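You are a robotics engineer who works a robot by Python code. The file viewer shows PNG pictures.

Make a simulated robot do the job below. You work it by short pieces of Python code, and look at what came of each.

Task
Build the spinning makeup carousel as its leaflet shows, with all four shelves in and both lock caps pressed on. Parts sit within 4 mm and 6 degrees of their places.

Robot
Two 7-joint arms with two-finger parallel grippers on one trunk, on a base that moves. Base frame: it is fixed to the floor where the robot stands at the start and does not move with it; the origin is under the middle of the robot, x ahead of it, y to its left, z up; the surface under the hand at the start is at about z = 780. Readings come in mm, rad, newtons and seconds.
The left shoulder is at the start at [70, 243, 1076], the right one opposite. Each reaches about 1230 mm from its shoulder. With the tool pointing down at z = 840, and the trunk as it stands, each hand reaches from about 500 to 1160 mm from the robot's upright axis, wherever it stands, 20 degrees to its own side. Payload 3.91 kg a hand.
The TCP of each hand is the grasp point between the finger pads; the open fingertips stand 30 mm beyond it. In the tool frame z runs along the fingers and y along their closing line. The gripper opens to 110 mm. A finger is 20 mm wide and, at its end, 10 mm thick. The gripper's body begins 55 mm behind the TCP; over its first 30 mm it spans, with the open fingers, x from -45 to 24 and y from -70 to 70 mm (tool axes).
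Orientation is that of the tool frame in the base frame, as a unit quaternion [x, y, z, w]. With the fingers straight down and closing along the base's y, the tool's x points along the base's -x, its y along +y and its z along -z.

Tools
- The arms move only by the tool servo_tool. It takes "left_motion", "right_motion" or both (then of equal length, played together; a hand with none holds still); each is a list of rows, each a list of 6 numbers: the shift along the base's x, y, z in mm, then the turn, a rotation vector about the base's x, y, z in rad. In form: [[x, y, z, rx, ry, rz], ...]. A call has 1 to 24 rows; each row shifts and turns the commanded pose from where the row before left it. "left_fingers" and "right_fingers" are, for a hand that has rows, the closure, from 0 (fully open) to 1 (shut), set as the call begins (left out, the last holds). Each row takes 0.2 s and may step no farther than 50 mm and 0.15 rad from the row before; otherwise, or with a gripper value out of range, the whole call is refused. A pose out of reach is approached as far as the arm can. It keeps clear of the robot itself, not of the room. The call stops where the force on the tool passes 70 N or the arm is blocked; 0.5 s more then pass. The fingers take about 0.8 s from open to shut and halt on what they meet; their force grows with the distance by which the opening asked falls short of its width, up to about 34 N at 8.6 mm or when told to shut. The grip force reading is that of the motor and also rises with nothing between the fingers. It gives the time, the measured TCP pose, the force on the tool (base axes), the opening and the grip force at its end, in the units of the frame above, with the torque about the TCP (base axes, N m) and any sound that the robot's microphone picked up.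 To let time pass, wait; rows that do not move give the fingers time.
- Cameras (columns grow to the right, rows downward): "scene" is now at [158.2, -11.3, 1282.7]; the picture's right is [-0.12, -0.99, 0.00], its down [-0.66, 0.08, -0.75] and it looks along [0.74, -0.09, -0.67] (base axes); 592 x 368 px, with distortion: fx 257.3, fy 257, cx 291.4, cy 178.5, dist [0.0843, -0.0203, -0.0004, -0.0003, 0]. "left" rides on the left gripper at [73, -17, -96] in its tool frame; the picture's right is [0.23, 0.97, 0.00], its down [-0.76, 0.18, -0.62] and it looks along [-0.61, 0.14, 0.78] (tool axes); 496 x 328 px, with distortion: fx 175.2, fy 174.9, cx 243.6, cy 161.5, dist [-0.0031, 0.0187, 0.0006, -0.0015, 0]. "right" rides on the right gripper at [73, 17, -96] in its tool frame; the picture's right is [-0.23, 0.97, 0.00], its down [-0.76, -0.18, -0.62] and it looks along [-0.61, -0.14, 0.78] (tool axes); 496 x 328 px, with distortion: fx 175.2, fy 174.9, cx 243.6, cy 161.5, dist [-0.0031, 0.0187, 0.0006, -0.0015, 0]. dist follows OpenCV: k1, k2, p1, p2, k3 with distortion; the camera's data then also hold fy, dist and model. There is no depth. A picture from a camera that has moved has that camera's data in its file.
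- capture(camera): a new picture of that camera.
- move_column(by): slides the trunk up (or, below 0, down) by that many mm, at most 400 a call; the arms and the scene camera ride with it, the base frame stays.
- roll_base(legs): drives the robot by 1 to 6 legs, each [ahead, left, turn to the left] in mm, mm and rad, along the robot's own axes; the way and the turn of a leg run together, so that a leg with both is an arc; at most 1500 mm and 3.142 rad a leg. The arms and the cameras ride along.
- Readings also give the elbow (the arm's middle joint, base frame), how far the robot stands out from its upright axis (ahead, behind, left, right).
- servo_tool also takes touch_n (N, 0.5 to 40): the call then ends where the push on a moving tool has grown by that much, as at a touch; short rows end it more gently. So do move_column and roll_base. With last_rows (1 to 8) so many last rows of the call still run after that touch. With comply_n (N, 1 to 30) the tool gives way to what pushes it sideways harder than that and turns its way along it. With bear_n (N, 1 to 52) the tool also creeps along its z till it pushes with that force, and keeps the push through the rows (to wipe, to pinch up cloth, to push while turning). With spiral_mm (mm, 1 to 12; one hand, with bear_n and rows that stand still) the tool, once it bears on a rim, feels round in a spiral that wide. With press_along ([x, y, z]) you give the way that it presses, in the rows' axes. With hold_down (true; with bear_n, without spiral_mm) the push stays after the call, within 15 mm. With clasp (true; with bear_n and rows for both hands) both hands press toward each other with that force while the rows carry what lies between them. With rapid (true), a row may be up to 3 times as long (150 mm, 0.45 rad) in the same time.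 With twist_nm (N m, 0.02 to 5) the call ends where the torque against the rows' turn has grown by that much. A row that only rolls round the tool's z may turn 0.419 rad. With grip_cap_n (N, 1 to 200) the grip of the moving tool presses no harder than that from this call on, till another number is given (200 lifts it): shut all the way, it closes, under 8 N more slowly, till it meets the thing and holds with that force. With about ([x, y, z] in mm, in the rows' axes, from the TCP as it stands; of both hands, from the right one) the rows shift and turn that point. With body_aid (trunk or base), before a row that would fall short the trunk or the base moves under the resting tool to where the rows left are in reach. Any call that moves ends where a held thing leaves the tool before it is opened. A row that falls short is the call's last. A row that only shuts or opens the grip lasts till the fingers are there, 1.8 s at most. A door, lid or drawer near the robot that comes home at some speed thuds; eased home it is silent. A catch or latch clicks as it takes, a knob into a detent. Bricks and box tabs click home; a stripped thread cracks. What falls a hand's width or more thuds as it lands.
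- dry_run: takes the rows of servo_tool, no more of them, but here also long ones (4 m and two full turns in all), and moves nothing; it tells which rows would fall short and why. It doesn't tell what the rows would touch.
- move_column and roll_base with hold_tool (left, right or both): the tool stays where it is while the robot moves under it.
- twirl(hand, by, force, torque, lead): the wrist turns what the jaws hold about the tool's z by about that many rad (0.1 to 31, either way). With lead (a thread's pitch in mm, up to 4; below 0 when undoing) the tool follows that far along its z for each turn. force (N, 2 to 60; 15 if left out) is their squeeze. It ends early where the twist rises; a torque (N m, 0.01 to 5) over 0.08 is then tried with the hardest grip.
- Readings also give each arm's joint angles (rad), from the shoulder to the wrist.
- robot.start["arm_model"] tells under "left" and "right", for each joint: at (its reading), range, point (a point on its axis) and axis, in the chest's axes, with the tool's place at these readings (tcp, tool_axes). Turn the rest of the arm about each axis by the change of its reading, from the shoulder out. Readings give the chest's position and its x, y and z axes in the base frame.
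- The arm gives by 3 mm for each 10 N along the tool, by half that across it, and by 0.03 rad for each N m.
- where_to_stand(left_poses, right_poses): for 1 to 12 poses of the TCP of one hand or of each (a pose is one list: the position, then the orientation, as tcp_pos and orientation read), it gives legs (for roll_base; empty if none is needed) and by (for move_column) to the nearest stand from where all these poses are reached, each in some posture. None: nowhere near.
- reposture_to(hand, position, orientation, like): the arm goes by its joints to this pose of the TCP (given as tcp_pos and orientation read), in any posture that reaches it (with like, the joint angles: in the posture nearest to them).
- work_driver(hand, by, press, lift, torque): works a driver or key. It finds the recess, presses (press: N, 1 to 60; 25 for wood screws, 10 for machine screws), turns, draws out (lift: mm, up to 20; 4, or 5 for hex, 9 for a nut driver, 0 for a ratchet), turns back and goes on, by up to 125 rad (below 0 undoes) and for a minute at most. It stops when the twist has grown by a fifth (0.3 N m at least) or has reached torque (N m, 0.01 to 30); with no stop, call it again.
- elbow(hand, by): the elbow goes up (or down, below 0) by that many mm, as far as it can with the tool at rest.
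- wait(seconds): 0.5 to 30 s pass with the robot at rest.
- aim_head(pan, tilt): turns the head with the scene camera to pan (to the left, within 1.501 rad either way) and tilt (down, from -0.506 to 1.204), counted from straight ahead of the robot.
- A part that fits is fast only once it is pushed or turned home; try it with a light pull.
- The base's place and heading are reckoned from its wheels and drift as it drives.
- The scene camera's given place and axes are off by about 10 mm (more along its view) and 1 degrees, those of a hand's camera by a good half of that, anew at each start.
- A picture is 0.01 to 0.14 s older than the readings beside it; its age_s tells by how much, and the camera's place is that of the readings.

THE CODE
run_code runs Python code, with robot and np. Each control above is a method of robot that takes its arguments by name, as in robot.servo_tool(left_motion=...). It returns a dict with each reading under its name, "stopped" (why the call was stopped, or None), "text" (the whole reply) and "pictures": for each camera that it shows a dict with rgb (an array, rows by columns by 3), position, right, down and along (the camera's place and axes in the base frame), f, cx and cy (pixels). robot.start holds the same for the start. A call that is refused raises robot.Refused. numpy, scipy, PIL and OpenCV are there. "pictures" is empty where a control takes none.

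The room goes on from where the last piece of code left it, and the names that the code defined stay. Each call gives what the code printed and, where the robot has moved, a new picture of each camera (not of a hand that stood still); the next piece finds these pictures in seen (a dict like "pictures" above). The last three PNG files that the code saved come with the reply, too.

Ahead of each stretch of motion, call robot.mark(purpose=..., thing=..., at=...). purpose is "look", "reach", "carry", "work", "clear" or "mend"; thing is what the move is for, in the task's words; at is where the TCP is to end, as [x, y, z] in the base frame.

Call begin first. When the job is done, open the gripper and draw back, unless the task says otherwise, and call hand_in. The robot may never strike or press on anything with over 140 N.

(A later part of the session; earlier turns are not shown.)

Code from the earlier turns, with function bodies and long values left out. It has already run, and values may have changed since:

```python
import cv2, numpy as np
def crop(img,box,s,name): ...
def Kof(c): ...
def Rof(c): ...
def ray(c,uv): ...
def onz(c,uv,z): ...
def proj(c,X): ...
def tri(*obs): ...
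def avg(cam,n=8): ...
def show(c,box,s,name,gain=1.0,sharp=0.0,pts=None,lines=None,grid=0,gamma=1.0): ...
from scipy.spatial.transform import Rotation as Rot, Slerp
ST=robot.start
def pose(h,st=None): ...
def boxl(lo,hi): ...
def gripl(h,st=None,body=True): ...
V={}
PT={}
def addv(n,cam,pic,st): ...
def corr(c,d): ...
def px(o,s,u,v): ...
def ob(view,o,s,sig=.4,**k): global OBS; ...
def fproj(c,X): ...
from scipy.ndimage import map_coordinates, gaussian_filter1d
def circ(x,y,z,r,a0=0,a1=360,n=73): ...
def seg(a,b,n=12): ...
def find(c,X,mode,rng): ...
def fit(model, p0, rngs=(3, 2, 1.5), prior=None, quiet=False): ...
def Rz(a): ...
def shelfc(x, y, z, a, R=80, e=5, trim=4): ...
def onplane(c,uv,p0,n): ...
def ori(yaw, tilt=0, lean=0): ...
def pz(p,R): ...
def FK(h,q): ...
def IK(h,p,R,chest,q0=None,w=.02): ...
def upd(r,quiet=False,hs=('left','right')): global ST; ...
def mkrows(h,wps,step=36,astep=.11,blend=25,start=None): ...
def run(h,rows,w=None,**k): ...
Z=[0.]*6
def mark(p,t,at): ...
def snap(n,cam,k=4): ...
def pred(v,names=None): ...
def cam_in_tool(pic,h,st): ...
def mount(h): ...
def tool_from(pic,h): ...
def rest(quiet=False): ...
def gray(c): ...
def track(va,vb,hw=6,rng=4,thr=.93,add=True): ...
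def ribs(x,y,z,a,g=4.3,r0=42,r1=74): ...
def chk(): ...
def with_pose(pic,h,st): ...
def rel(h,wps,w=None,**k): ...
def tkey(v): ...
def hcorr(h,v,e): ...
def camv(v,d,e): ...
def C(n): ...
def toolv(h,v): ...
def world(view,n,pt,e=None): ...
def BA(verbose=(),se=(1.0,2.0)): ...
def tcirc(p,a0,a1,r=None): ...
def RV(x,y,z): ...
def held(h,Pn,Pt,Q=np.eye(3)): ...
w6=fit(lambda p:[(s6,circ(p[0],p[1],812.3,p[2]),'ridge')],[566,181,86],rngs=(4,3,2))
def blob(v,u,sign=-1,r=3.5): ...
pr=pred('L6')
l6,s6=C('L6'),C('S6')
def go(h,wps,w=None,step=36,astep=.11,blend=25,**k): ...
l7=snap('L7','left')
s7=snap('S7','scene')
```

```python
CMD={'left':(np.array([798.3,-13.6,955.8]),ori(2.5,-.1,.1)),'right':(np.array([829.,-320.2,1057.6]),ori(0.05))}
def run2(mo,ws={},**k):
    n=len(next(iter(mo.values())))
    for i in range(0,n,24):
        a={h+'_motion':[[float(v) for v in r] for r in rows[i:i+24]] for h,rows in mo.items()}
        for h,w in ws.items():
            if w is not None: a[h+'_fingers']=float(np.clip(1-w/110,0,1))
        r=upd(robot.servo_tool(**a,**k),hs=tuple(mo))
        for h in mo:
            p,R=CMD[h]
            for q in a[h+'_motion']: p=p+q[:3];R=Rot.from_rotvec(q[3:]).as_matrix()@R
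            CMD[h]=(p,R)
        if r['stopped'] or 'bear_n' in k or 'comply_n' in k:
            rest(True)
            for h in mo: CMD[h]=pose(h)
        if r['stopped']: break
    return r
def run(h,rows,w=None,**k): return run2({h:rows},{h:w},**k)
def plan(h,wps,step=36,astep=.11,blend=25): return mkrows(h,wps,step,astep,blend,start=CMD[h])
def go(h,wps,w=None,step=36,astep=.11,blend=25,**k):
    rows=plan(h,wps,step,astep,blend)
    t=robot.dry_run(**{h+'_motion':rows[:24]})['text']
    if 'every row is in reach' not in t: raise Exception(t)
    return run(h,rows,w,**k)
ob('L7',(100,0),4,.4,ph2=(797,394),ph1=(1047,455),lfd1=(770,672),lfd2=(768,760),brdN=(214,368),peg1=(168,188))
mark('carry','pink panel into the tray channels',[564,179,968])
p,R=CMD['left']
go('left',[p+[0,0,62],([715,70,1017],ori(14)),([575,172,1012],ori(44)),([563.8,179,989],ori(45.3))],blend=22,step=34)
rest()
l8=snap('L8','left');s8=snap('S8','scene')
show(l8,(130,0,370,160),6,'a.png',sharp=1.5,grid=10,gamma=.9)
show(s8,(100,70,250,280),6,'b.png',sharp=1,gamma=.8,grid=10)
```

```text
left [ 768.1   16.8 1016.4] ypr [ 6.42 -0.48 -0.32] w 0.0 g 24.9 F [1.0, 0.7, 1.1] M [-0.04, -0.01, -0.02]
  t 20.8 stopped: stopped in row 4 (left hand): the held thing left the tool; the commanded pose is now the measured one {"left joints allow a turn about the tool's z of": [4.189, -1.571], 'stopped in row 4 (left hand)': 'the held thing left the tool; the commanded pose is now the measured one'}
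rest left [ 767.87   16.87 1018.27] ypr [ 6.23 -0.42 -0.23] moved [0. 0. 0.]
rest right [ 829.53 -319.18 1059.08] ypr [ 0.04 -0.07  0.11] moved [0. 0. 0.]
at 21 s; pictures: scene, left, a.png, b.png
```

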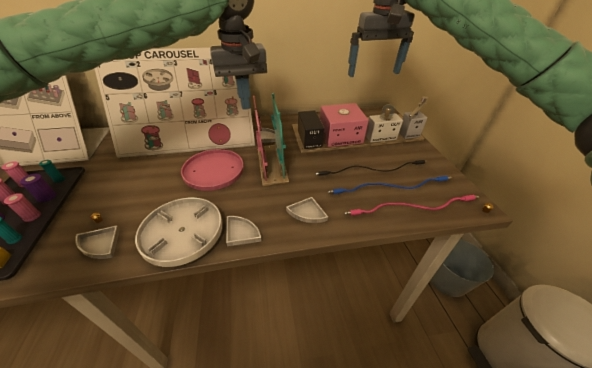

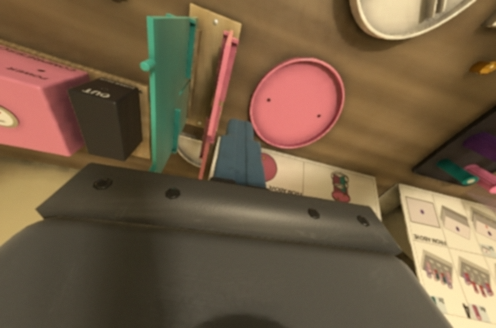

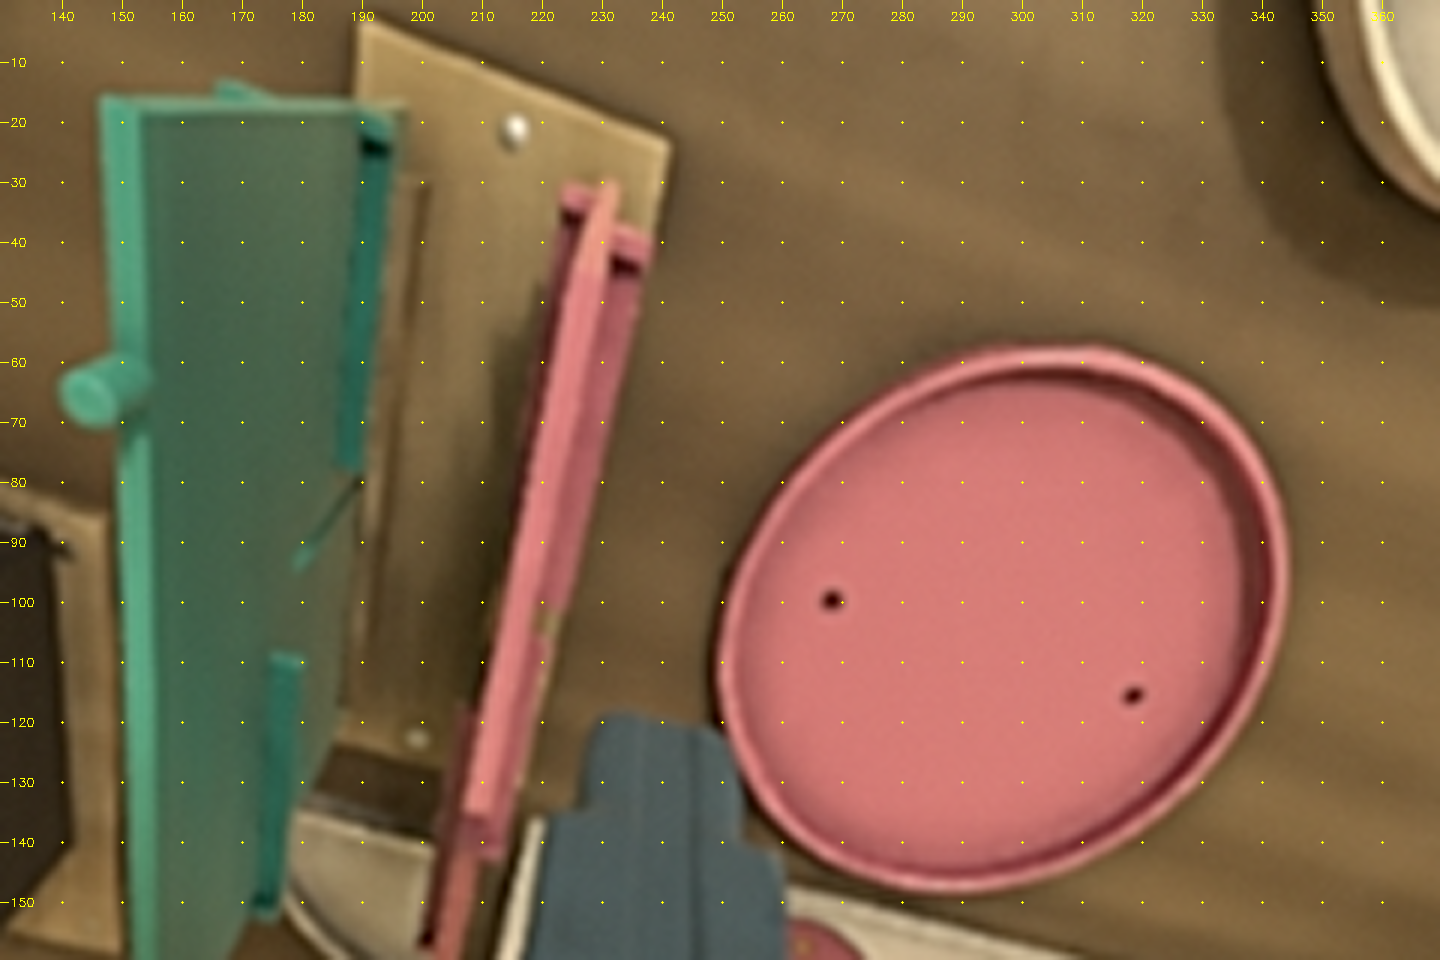

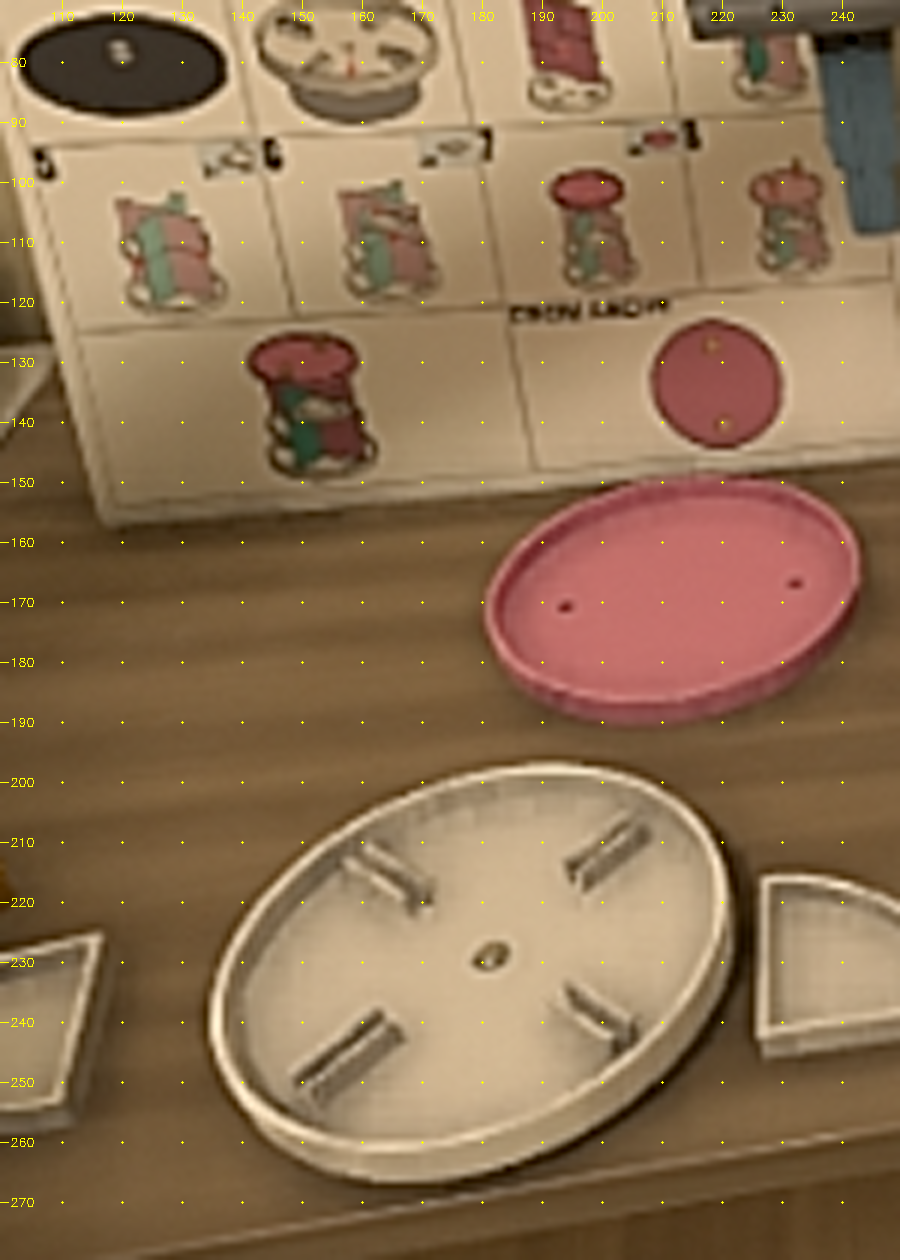

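```python
print(ST['text'][-700:])
ob('L8',(130,0),6,.4,ph2=(832,600),ph1=(1133,695),peg1=(86,397),brdN=(108,514),rs1=(514,132),rs2=(417,738),lfd1=(803,947))
ob('L7',(100,0),4,.4,rs2=(460,526))
ob('L6',(100,0),5,.4,rs2=(578,569))
ob('L5',(0,80),7,.5,rs1=(135,321))
ob('S6',(200,20),6,.4,rs1=(450,964),rs2=(416,762))
BA(['pin','pslot','pfar','gfar','peg1','peg2','rs1','rs2'])
l8,s8=C('L8'),C('S8');print(toolv('left','L8')[0])
pe=fit(lambda p:[(l8,seg([-70,s*p[2],0],[-5,s*p[2],0],30)@Rz(p[1]).T+[801,p[0],965],'edge') for s in(-1,1)],[-9,2,2],rngs=(2.5,2,1.5))
print('pink top',onz(l8,[px((130,0),6,*u) for u in[(590,266),(478,815),(464,848)]],965))
print('pink bottom',onz(l8,px((130,0),6,611,180),785))
print('green top',onz(l8,[px((130,0),6,*u) for u in[(100,95),(138,100),(125,700),(155,700)]],965),'bottom',onz(l8,px((130,0),6,408,108),785))
show(s8,(235,80,310,195),9,'b.png',sharp=1,gamma=.8,grid=10)
show(C('L4'),(0,80,130,240),6,'a.png',sharp=1,grid=10,gamma=.7)
```

```text
0.0, 1.0, 0.0, -0.001]
right_force: [-0.2, -0.2, -0.1]
right_moment: [-0.04, 0.03, 0.01]
right_gripper_width: 110.2
right_grip_force: 0.0
right_joint angles: [1.459, 0.803, -1.045, 1.62, -1.642, 2.012, -2.365]
right_elbow: [467.1, -611.0, 1047.2]
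left joints allow a turn about the tool's z of: [4.189, -1.571]
trunk travel left (down, up): [-516.0, 424.0]
robot x, y, heading: [-1.1, -1.6, -0.0]
stands out: [895.0, 270.0, 552.0, 708.0]
chest position: [11.4, -0.7, 1070.6]
chest axes: [[0.9999, -0.0006, -0.0103], [0.0006, 1.0, 0.0006], [0.0103, -0.0006, 0.9999]]
head pan, tilt: [-0.117, 0.717]
stopped in row 4 (left hand): the held thing left the tool; the commanded pose is now the measured one
scene [  0.86 -11.75   5.79  -4.57  16.4    9.02] +- [1.84 2.53 1.46 3.62 2.37 1.82]
left [ 4.01  6.05 -2.72 -3.72  0.95  4.6 ] +- [0.26 0.57 0.8  3.53 2.08 1.87]
right [-0.83  0.23  1.59  4.22  3.56 -2.81] +- [0.34 0.59 0.8  4.28 3.04 2.46]
('left', '0') [ 0.58 -0.63 -0.63  0.83 -0.12  0.06]
('left', '1') [-1.12  0.91  0.51  0.11  0.93  0.55]
('left', '2') [ 0.19 -0.46  0.42  0.18 -0.12 -0.18]
('left', '3') [-0.26 -0.17 -0.58 -0.18 -0.69  0.24]
('left', '5') [-0.04  0.61 -0.5   0.38  0.22  0.24]
('left', '6') [-0.04 -0.08  0.01  0.25  1.71  0.35]
('left', '7') [ 0.98  0.45 -0.19 -1.53 -1.43 -1.82]
('left', '8') [ 0.2  -0.74  0.33 -0.08 -0.88  0.67]
('right', '0') [-0.66  0.18  0.51  0.34  0.54  0.37]
pin [565.76 180.72 800.54] +- [1.01 0.71 2.12]
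pslot [799.04  -8.96 965.05] +- [0.85 0.58 1.24]
pfar [883.02  -5.16 966.18] +- [1.24 0.67 1.3 ]
gfar [884.95 -57.04 965.8 ] +- [1.35 0.83 1.41]
peg1 [746.58 -62.79 978.77] +- [0.8  0.76 1.77]
peg2 [855.04 -57.93 981.16] +- [2.65 0.94 2.81]
rs1 [714.98 -43.24 788.14] +- [1.1  0.73 1.57]
rs2 [886.63 -37.56 784.72] +- [1.97 0.77 2.85]
L0 rms 0.20 []
L1 rms 0.21 []
L2 rms 0.10 []
L3 rms 0.06 []
L5 rms 0.06 []
L6 rms 0.13 []
L7 rms 0.15 []
L8 rms 0.17 []
R0 rms 0.13 []
S0 rms 0.25 []
S1 rms 0.17 []
S3 rms 0.17 []
S6 rms 0.18 []
[ 768.07   16.13 1018.6 ]
fit [-9.36  2.15  0.  ] med 0.09 n 60 sd [0.08 0.11 0.04]
pink top [[715.41 -10.29 965.  ]
 [796.29  -6.81 965.  ]
 [803.58  -7.7  965.  ]]
pink bottom [716.13 -18.24 785.  ]
green top [[718.92 -66.24 965.  ]
 [717.89 -62.29 965.  ]
 [794.29 -63.38 965.  ]
 [792.73 -58.97 965.  ]] bottom [719.56 -69.01 785.  ]
at 21 s; pictures: b.png, a.png
```

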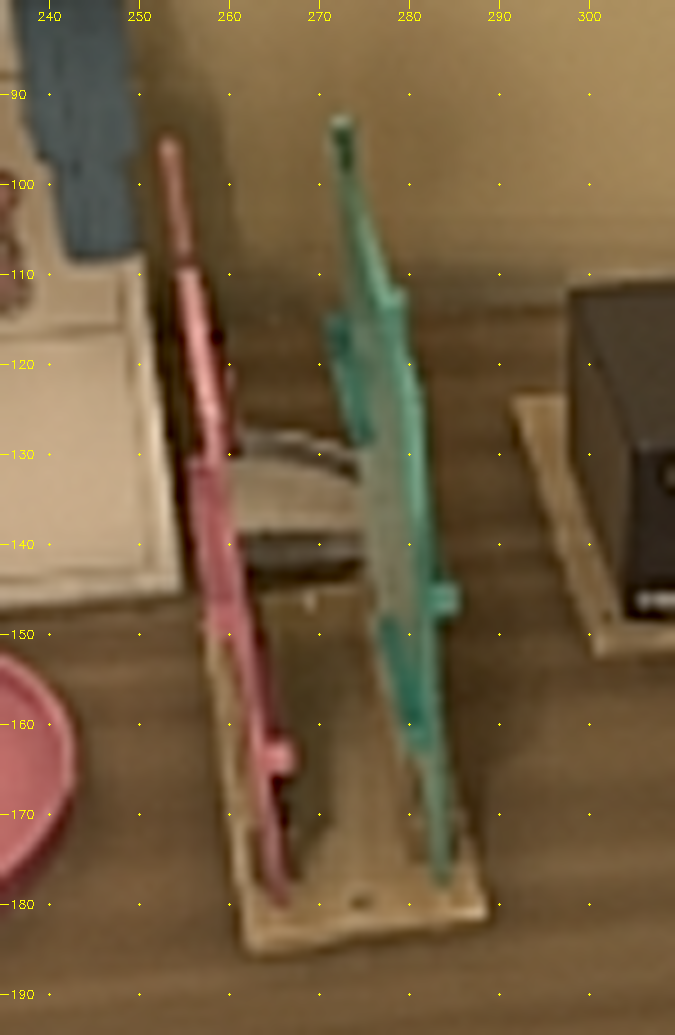

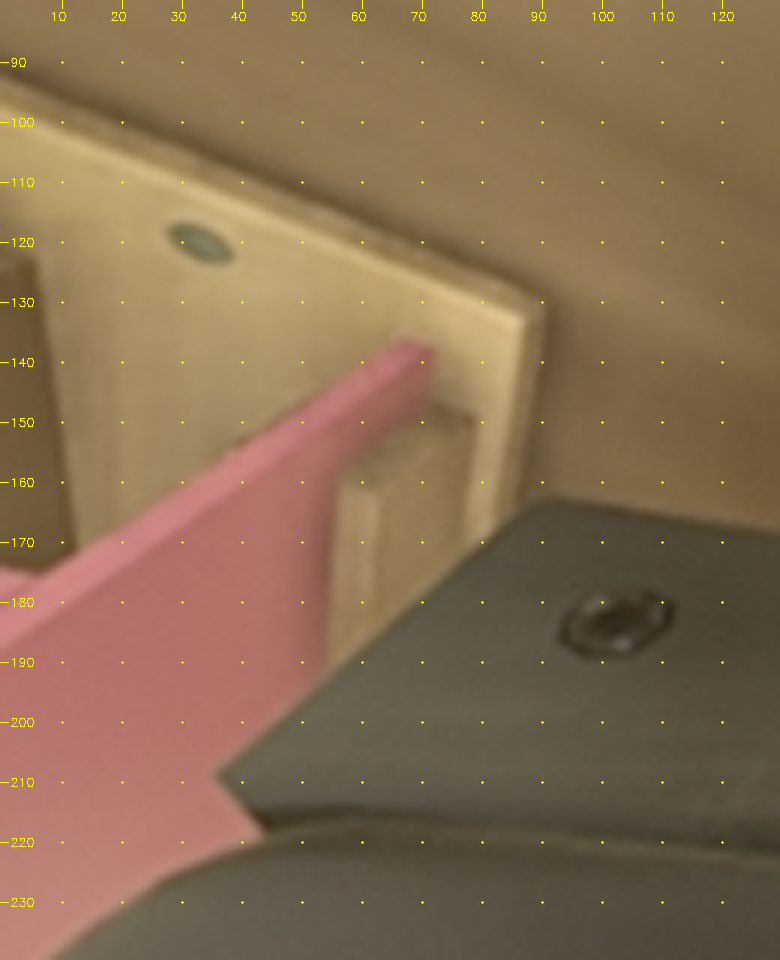

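```python
mark('mend','pink panel, grip anew',[784,-15,948])
go('left',[([784,-10,1010],ori(2.2)),[784,-10.5,990],[784,-15,948]],w=26,step=20,blend=10)
r=run('left',[Z,Z],w=0)
rest()
l9=snap('L9','left')
r=run('left',[[0,0,2,0,0,0]]*2+[[0,0,4,0,0,0]]*2+[Z]*3,touch_n=8)
rest()
l10=snap('L10','left');s10=snap('S10','scene')
show(l9,(150,0,330,200),4,'a.png',sharp=1,grid=20)
show(l10,(150,0,330,200),4,'b.png',sharp=1,grid=20)
show(s10,(220,60,320,200),6,'c.png',sharp=1,gamma=.8)
```

```text
left [783.8 -14.5 949.2] ypr [ 2.41 -0.11  0.  ] w 26.1 g 0.1 F [-0.5, 0.3, -0.2] M [-0.02, 0.0, -0.01]
  t 22.8 stopped: None {"left joints allow a turn about the tool's z of": [4.189, -1.745]}
left [784.3 -14.7 949. ] ypr [2.41 0.23 0.11] w 3.6 g 33.7 F [-0.5, 0.9, 0.0] M [0.24, 0.01, -0.06]
  t 24.3 stopped: None {'left_mean force': [-0.05, 0.27, 0.27], 'right_mean force': [0.02, 0.09, -0.05], "left joints allow a turn about the tool's z of": [4.189, -1.745]}
rest left [785.   -15.19 949.05] ypr [2.23 0.24 0.1 ] moved [ 0.7  -0.49  0.05]
rest right [ 828.92 -319.49 1058.3 ] ypr [0.08 0.06 0.06] moved [ 1.22  0.71 -0.1 ]
left [783.  -15.5 959.9] ypr [2.41 0.58 0.1 ] w 3.6 g 34.2 F [0.6, 1.1, -1.7] M [0.32, 0.01, -0.02]
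  t 25.9 stopped: None {'left_mean force': [-0.15, 1.97, -2.17], 'right_mean force': [-0.01, 0.06, -0.29], "left joints allow a turn about the tool's z of": [4.189, -1.745]}
rest left [784.3  -17.75 961.31] ypr [2.43 0.47 0.11] moved [ 1.3  -2.25  1.41]
rest right [ 828.92 -319.49 1058.3 ] ypr [0.08 0.06 0.06] moved [ 1.22  0.71 -0.  ]
at 26 s; pictures: scene, left, a.png, b.png, c.png
```

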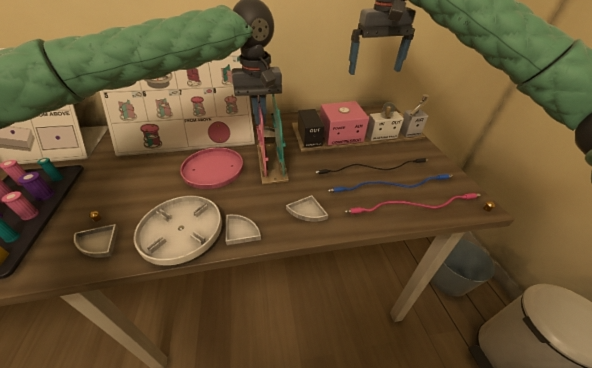

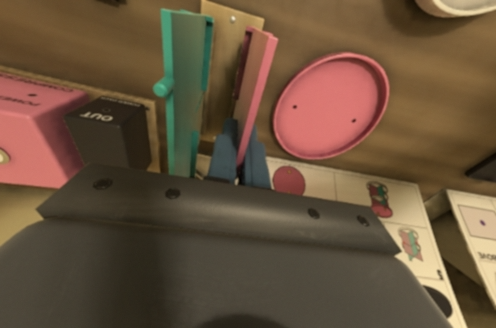

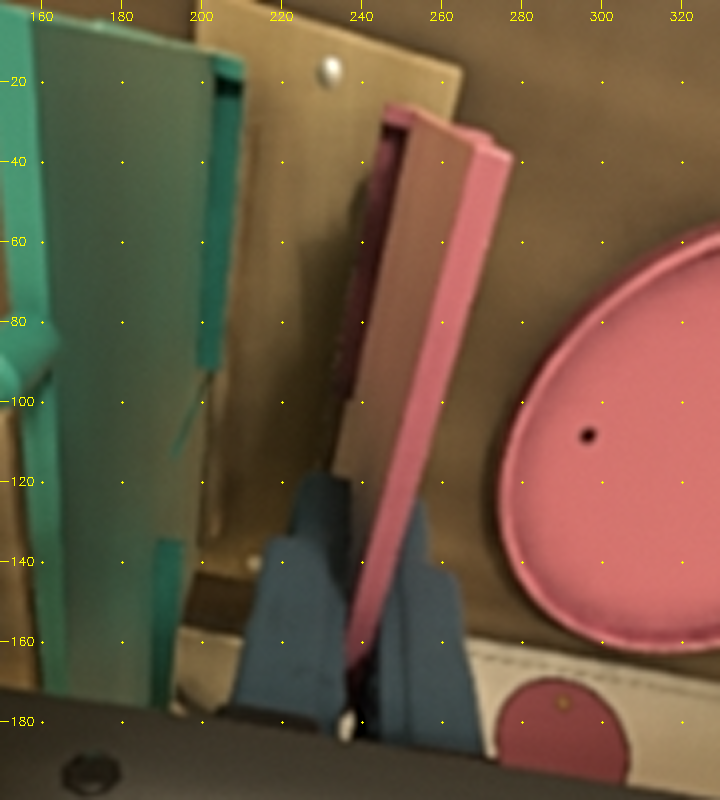

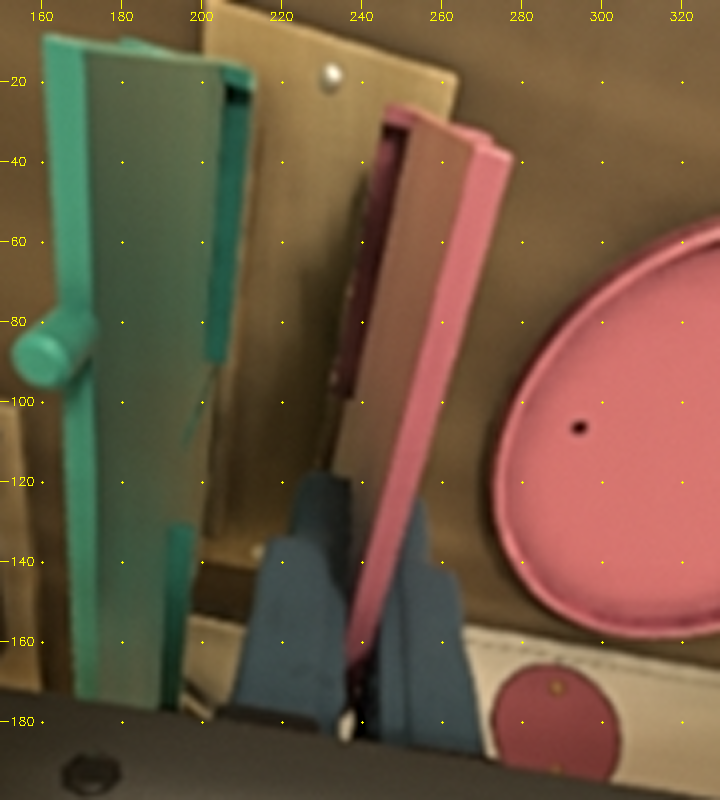

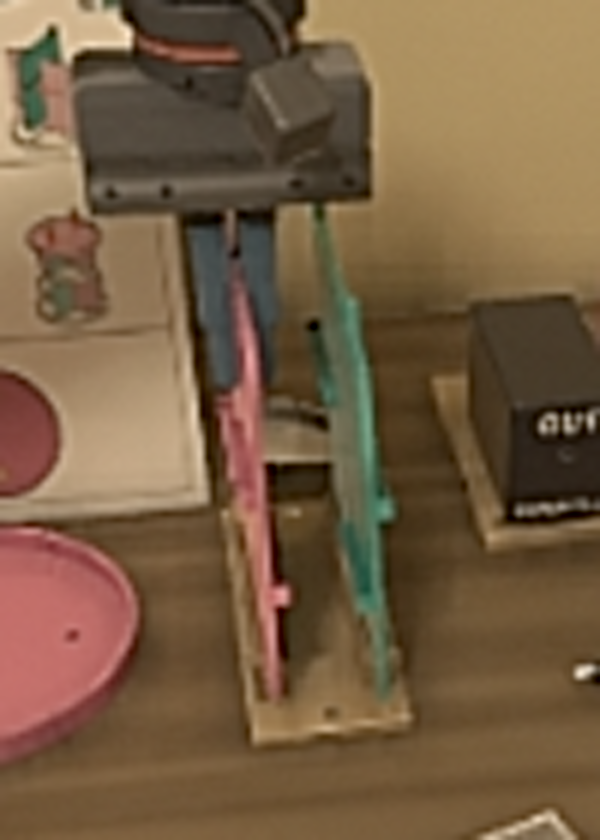

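```python
mark('carry','pink panel into the tray channels',[555,170,962])
r=run('left',[[0,1.2,3,0,0,0],[0,1,4,0,0,0]]+[[0,0,5,0,0,0]]*3,touch_n=8)
if not r['stopped'] and r['left_gripper_width']>2:
    p,R=CMD['left']
    go('left',[[p[0],p[1]+1,1010],([705,70,1010],ori(14)),([565,163,1005],ori(44)),([555.2,170,984],ori(45.3))],blend=20,step=28,astep=.09)
rest()
l11=snap('L11','left');s11=snap('S11','scene')
show(l11,(130,0,370,170),6,'a.png',sharp=1.5,grid=10,gamma=.9)
show(s11,(100,70,250,280),6,'b.png',sharp=1,gamma=.8,grid=10)
```

```text
left [784.5 -15.4 982.1] ypr [2.41 0.   0.11] w 3.6 g 34.6 F [-0.2, -0.3, -1.0] M [0.0, -0.02, -0.02]
  t 27.3 stopped: None {"left joints allow a turn about the tool's z of": [4.189, -1.745]}
left [555.8 171.4 984.1] ypr [45.18  0.04  0.11] w 3.6 g 33.8 F [0.3, 0.2, -1.6] M [-0.06, 0.01, -0.01]
  t 30.5 stopped: None {"left joints allow a turn about the tool's z of": [5.061, -0.873]}
rest left [555.5  169.62 985.38] ypr [45.13  0.04  0.03] moved [-0.3  -1.78  1.28]
rest right [ 830.56 -318.62 1058.7 ] ypr [ 0.08 -0.01  0.16] moved [2.26 1.78 1.2 ]
at 31 s; pictures: scene, left, a.png, b.png
```

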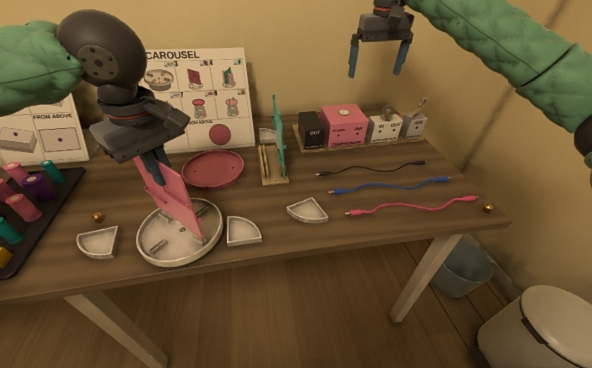

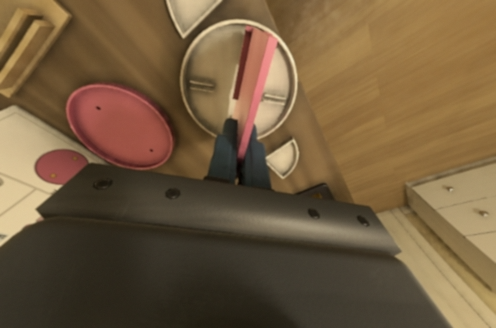

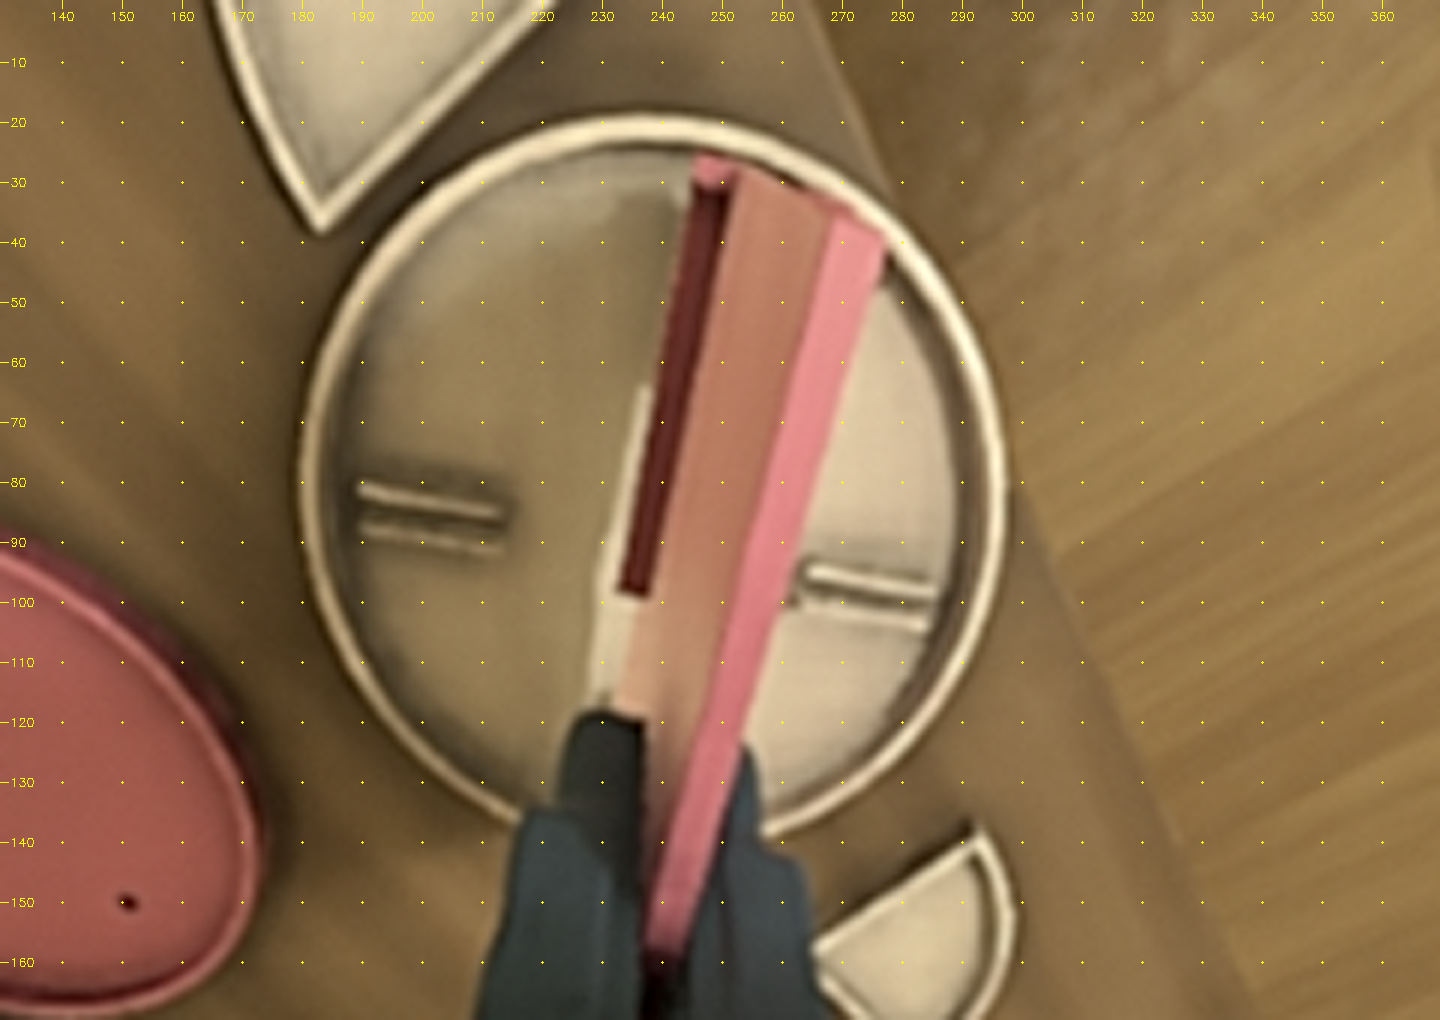

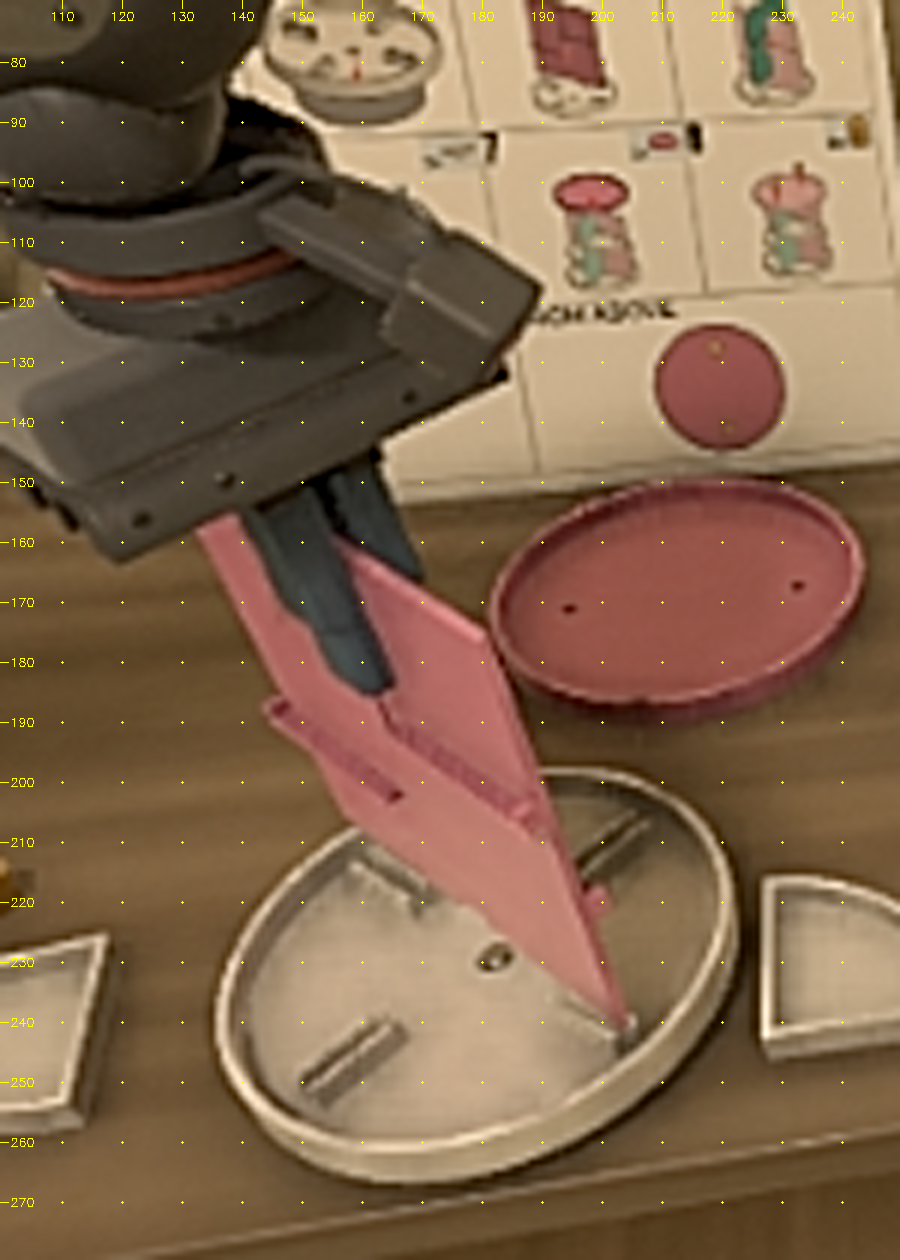

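```python
print(pred('L11'))
ob('L11',(0,0),1,.4,ph1=blob('L11',(151,150)),ph2=blob('L11',(98,108)))
ob('S11',(100,70),6,.4,L_s3=(141,519),L_s2=(225,481),L_s1=(410,397))
BA(['pin'])
l11,s11=C('L11'),C('S11');tp,tR=toolv('left','L11');print('tool',tp)
print('rim');
ra=fit(lambda p:[(l11,circ(p[0],p[1],p[2],p[3],75,380),'ridge'),(s11,circ(p[0],p[1],p[2],p[3],75,355),'ridge')],[566,181,812,86])
ra1=fit(lambda p:[(l11,circ(p[0],p[1],812,p[2],75,380),'ridge')],[566,181,86])
ra2=fit(lambda p:[(s11,circ(p[0],p[1],812,p[2],75,355),'ridge')],[566,181,86])
rb=fit(lambda p:[(l11,l,'ridge') for i,l in enumerate(ribs(ra1[0],ra1[1],p[0],p[1],p[2],45,73)) if i in(2,3,6,7)],[809,45,4.7],rngs=(2,1.5,1.5))
def pan(p,L):
    # p: top centre x,y,z, yaw, tilt (about its long line), swing (in plane)
    R=Rz(p[3])@RV(p[4],p[5],0);return [np.array(l,float)@R.T+p[:3] for l in L]
HW=82.;PH=180.
def panel_lines(p,green=False):
    L=boxl([-HW,-2,-PH],[HW,2,0])
    z0,z1=(-PH,-90) if green else(-90,0)
    L+=boxl([-2.6,-2,z0],[2.6,2,z1])
    return pan(p,L)
PK=(1,-1,0)
def pm(p):
    W=p[6]
    a=pan(p,[seg([-70,2,-PH],[70,2,-PH],30),seg([W,2,-125+30],[W,2,-50]),seg([W,2,-175],[W,2,-145]),seg([-W,-2,-105],[-W,-2,-5],20),seg([-W+5,-2,0],[-40,-2,0])])
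    b=pan(p,[seg([-W+3,2,0],[-32,2,0],20),seg([-W+3,-2,0],[-32,-2,0],20),seg([-W,-1,0],[-W,1,0],5),seg([-W,-2,-20],[-W,-2,-100],8)])
    return [(s11,l,PK) for l in a]+[(l11,l,PK) for l in b]
p0=np.r_[tp+tR@[-13.5,0,-16],45.1,0,0,82]
pp=fit(pm,p0,rngs=(2.5,2,1.5))
bc=pan(pp,[[[0,0,-PH]]])[0][0];print('bottom centre',bc,'in tool',(pp[:3]-tp)@tR,(bc-tp)@tR)
show(s11,(120,140,240,270),9,'b.png',sharp=1,gamma=.8,lines=panel_lines(pp)+ribs(ra2[0],ra2[1],*rb))
show(l11,(170,0,310,150),7,'a.png',sharp=1,lines=[x[1] for x in pm(pp)[5:]]+ribs(ra1[0],ra1[1],*rb))
```

```text
{'lfA': array([191.63, 218.24]), 'lfB': array([ 21.51, 108.21]), 'lfd1': array([ 75.23, 158.08]), 'lfd2': array([ 52.99, 175.24]), 'lfx1': array([128.13, 180.98]), 'ph1': array([151.09, 150.14]), 'ph2': array([ 98.15, 108.02]), 'ro1': array([238.02, 246.63]), 'ro2': array([257.12, 240.37]), 'ro3': array([278.03, 233.36]), 'ro4': array([251.63, 255.92]), 'whole': array([200.07, 190.43]), 'hd1': array([211.58, 257.5 ]), 'hd2': array([227.2 , 275.06]), 'hole3': array([282.98, 158.13]), 'pin': array([238.61,  91.15])}
scene [  1.02 -10.86   6.02  -3.29  16.13   9.05] +- [1.67 1.81 1.35 2.66 2.18 1.7 ]
left [ 4.01  5.91 -2.73 -4.67  1.06  4.22] +- [0.25 0.48 0.78 2.85 2.   1.69]
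right [-0.85  0.1   1.57  3.33  3.79 -2.67] +- [0.34 0.52 0.79 3.84 3.01 2.43]
('left', '0') [ 0.42 -0.63 -0.7   0.73 -0.11 -0.  ]
('left', '1') [-1.1   0.9   0.51  0.12  0.9   0.52]
('left', '11') [0.09 0.13 0.16 0.23 0.34 0.08]
('left', '2') [ 0.27 -0.47  0.45  0.17 -0.13 -0.18]
('left', '3') [-0.31 -0.26 -0.7  -0.26 -0.82  0.28]
('left', '5') [-0.04  0.63 -0.5   0.39  0.22  0.24]
('left', '6') [-0.05 -0.09  0.    0.24  1.68  0.36]
('left', '7') [ 1.03  0.45 -0.19 -1.54 -1.45 -1.83]
('left', '8') [ 0.19 -0.76  0.31 -0.12 -0.88  0.65]
('right', '0') [-0.66  0.16  0.52  0.4   0.5   0.38]
pin [565.78 180.65 800.4 ] +- [0.99 0.67 2.09]
L0 rms 0.20 []
L1 rms 0.22 []
L11 rms 0.04 []
L2 rms 0.11 []
L3 rms 0.07 []
L5 rms 0.06 []
L6 rms 0.14 []
L7 rms 0.15 []
L8 rms 0.17 []
R0 rms 0.13 []
S0 rms 0.25 []
S1 rms 0.17 []
S11 rms 0.11 []
S3 rms 0.18 []
S6 rms 0.18 []
tool [555.59 169.75 985.53]
rim
fit [565.33 181.25 811.21  86.18] med 0.10 n 144 sd [0.1  0.08 0.21 0.08]
fit [565.2  180.95  85.91] med 0.09 n 72 sd [0.08 0.09 0.07]
fit [564.6  181.13  85.97] med 0.10 n 72 sd [0.16 0.12 0.1 ]
fit [817.95  50.15   4.62] med 0.10 n 23 sd [2.87 0.89 0.13]
fit [ 565.95  179.84 1004.39   45.      0.09   -0.06   83.6 ] med 0.11 n 139 sd [0.39 0.28 0.26 0.09 0.06 0.09 0.44]
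bottom centre [565.89 180.19 824.39] in tool [-14.45  -0.2  -18.87] [-14.75  -0.13 161.13]
at 31 s; pictures: b.png, a.png
```

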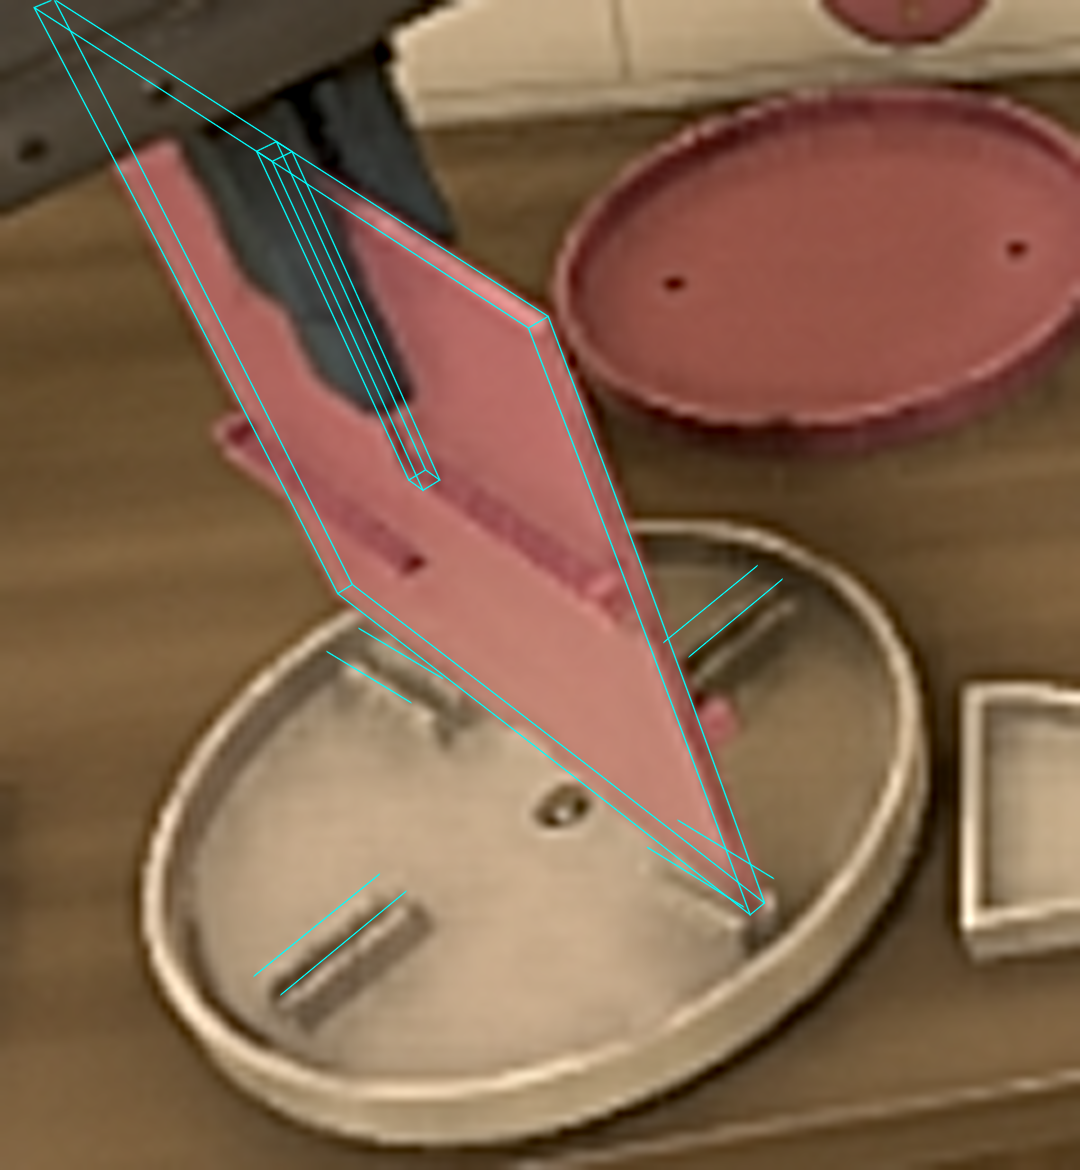

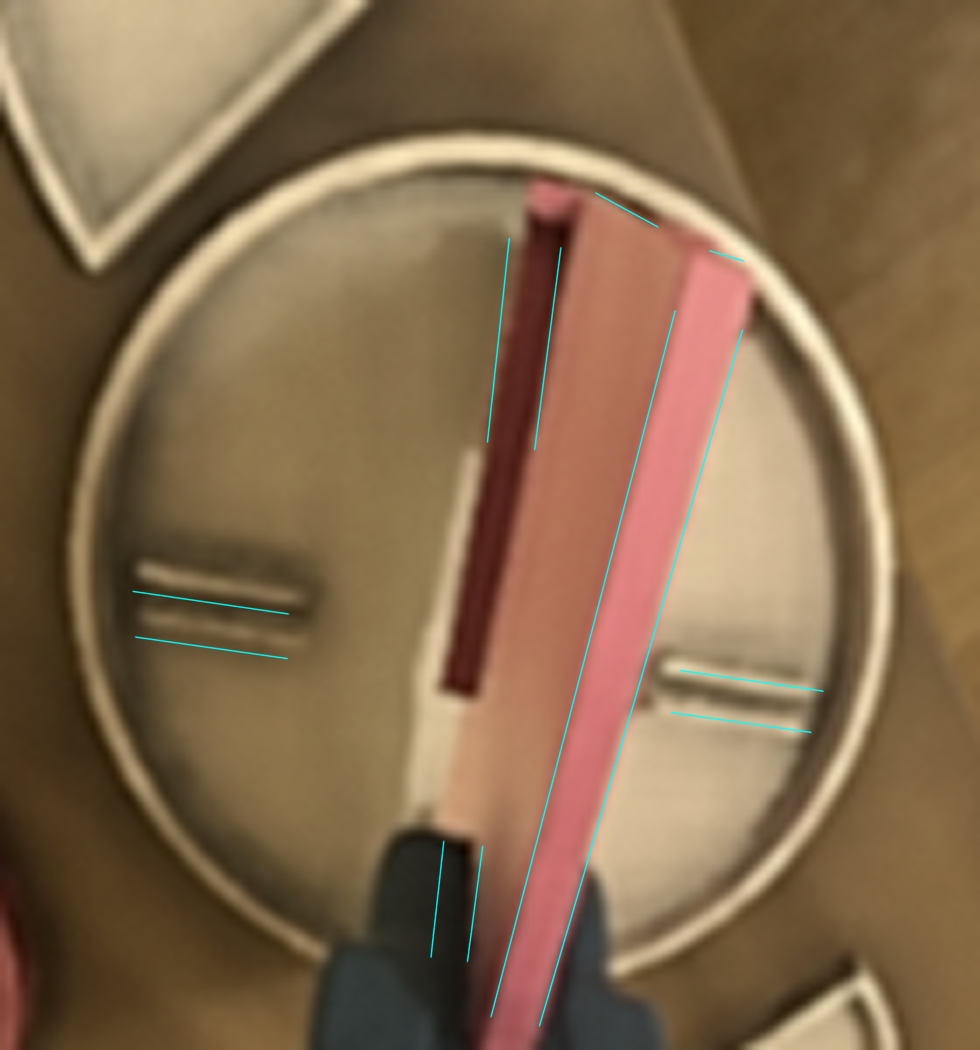

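```python
for z in(806,809):
    q=onz(l11,[px((170,0),7,*u) for u in[(143,570),(298,597),(145,616),(300,640),(663,667),(810,690),(660,707),(806,728)]],z)
    a=q[:4].mean(0);b=q[4:].mean(0);print(z,(a+b)/2,np.degrees(np.arctan2(*(b-a)[1::-1]))-90,np.linalg.norm(q[:,:2]-(a+b)[:2]/2,axis=1))
rb=fit(lambda p:[(l11,l,'ridge') for i,l in enumerate(ribs(ra1[0],ra1[1],p[0],p[1],p[2],45,73)) if i in(2,3,6,7)],[807,47,4.7],rngs=(1.8,1.5,1.2))
rs=fit(lambda p:[(s11,l,'ridge') for i,l in enumerate(ribs(ra2[0],ra2[1],p[0],p[1],rb[2],45,73)) if i in(0,1,2,3,4,6,7)],rb[:2],rngs=(1.2,1.,1.))
show(s11,(130,185,230,270),11,'b.png',sharp=1.5,gamma=.9,lines=ribs(ra2[0],ra2[1],*rb))
show(l11,(170,0,310,150),7,'a.png',sharp=1,lines=ribs(ra1[0],ra1[1],*rb))
```

```text
806 [566.06 182.17 806.  ] 48.16544972152761 [74.94 42.13 74.71 41.09 40.18 74.49 41.82 76.33]
809 [565.51 181.4  809.  ] 48.16544972152761 [74.14 41.68 73.91 40.65 39.75 73.69 41.37 75.52]
fit [817.93  50.13   4.61] med 0.11 n 23 sd [2.94 0.92 0.13]
fit [817.61  50.71] med 0.15 n 44 sd [0.28 0.14]
at 31 s; pictures: b.png, a.png
```

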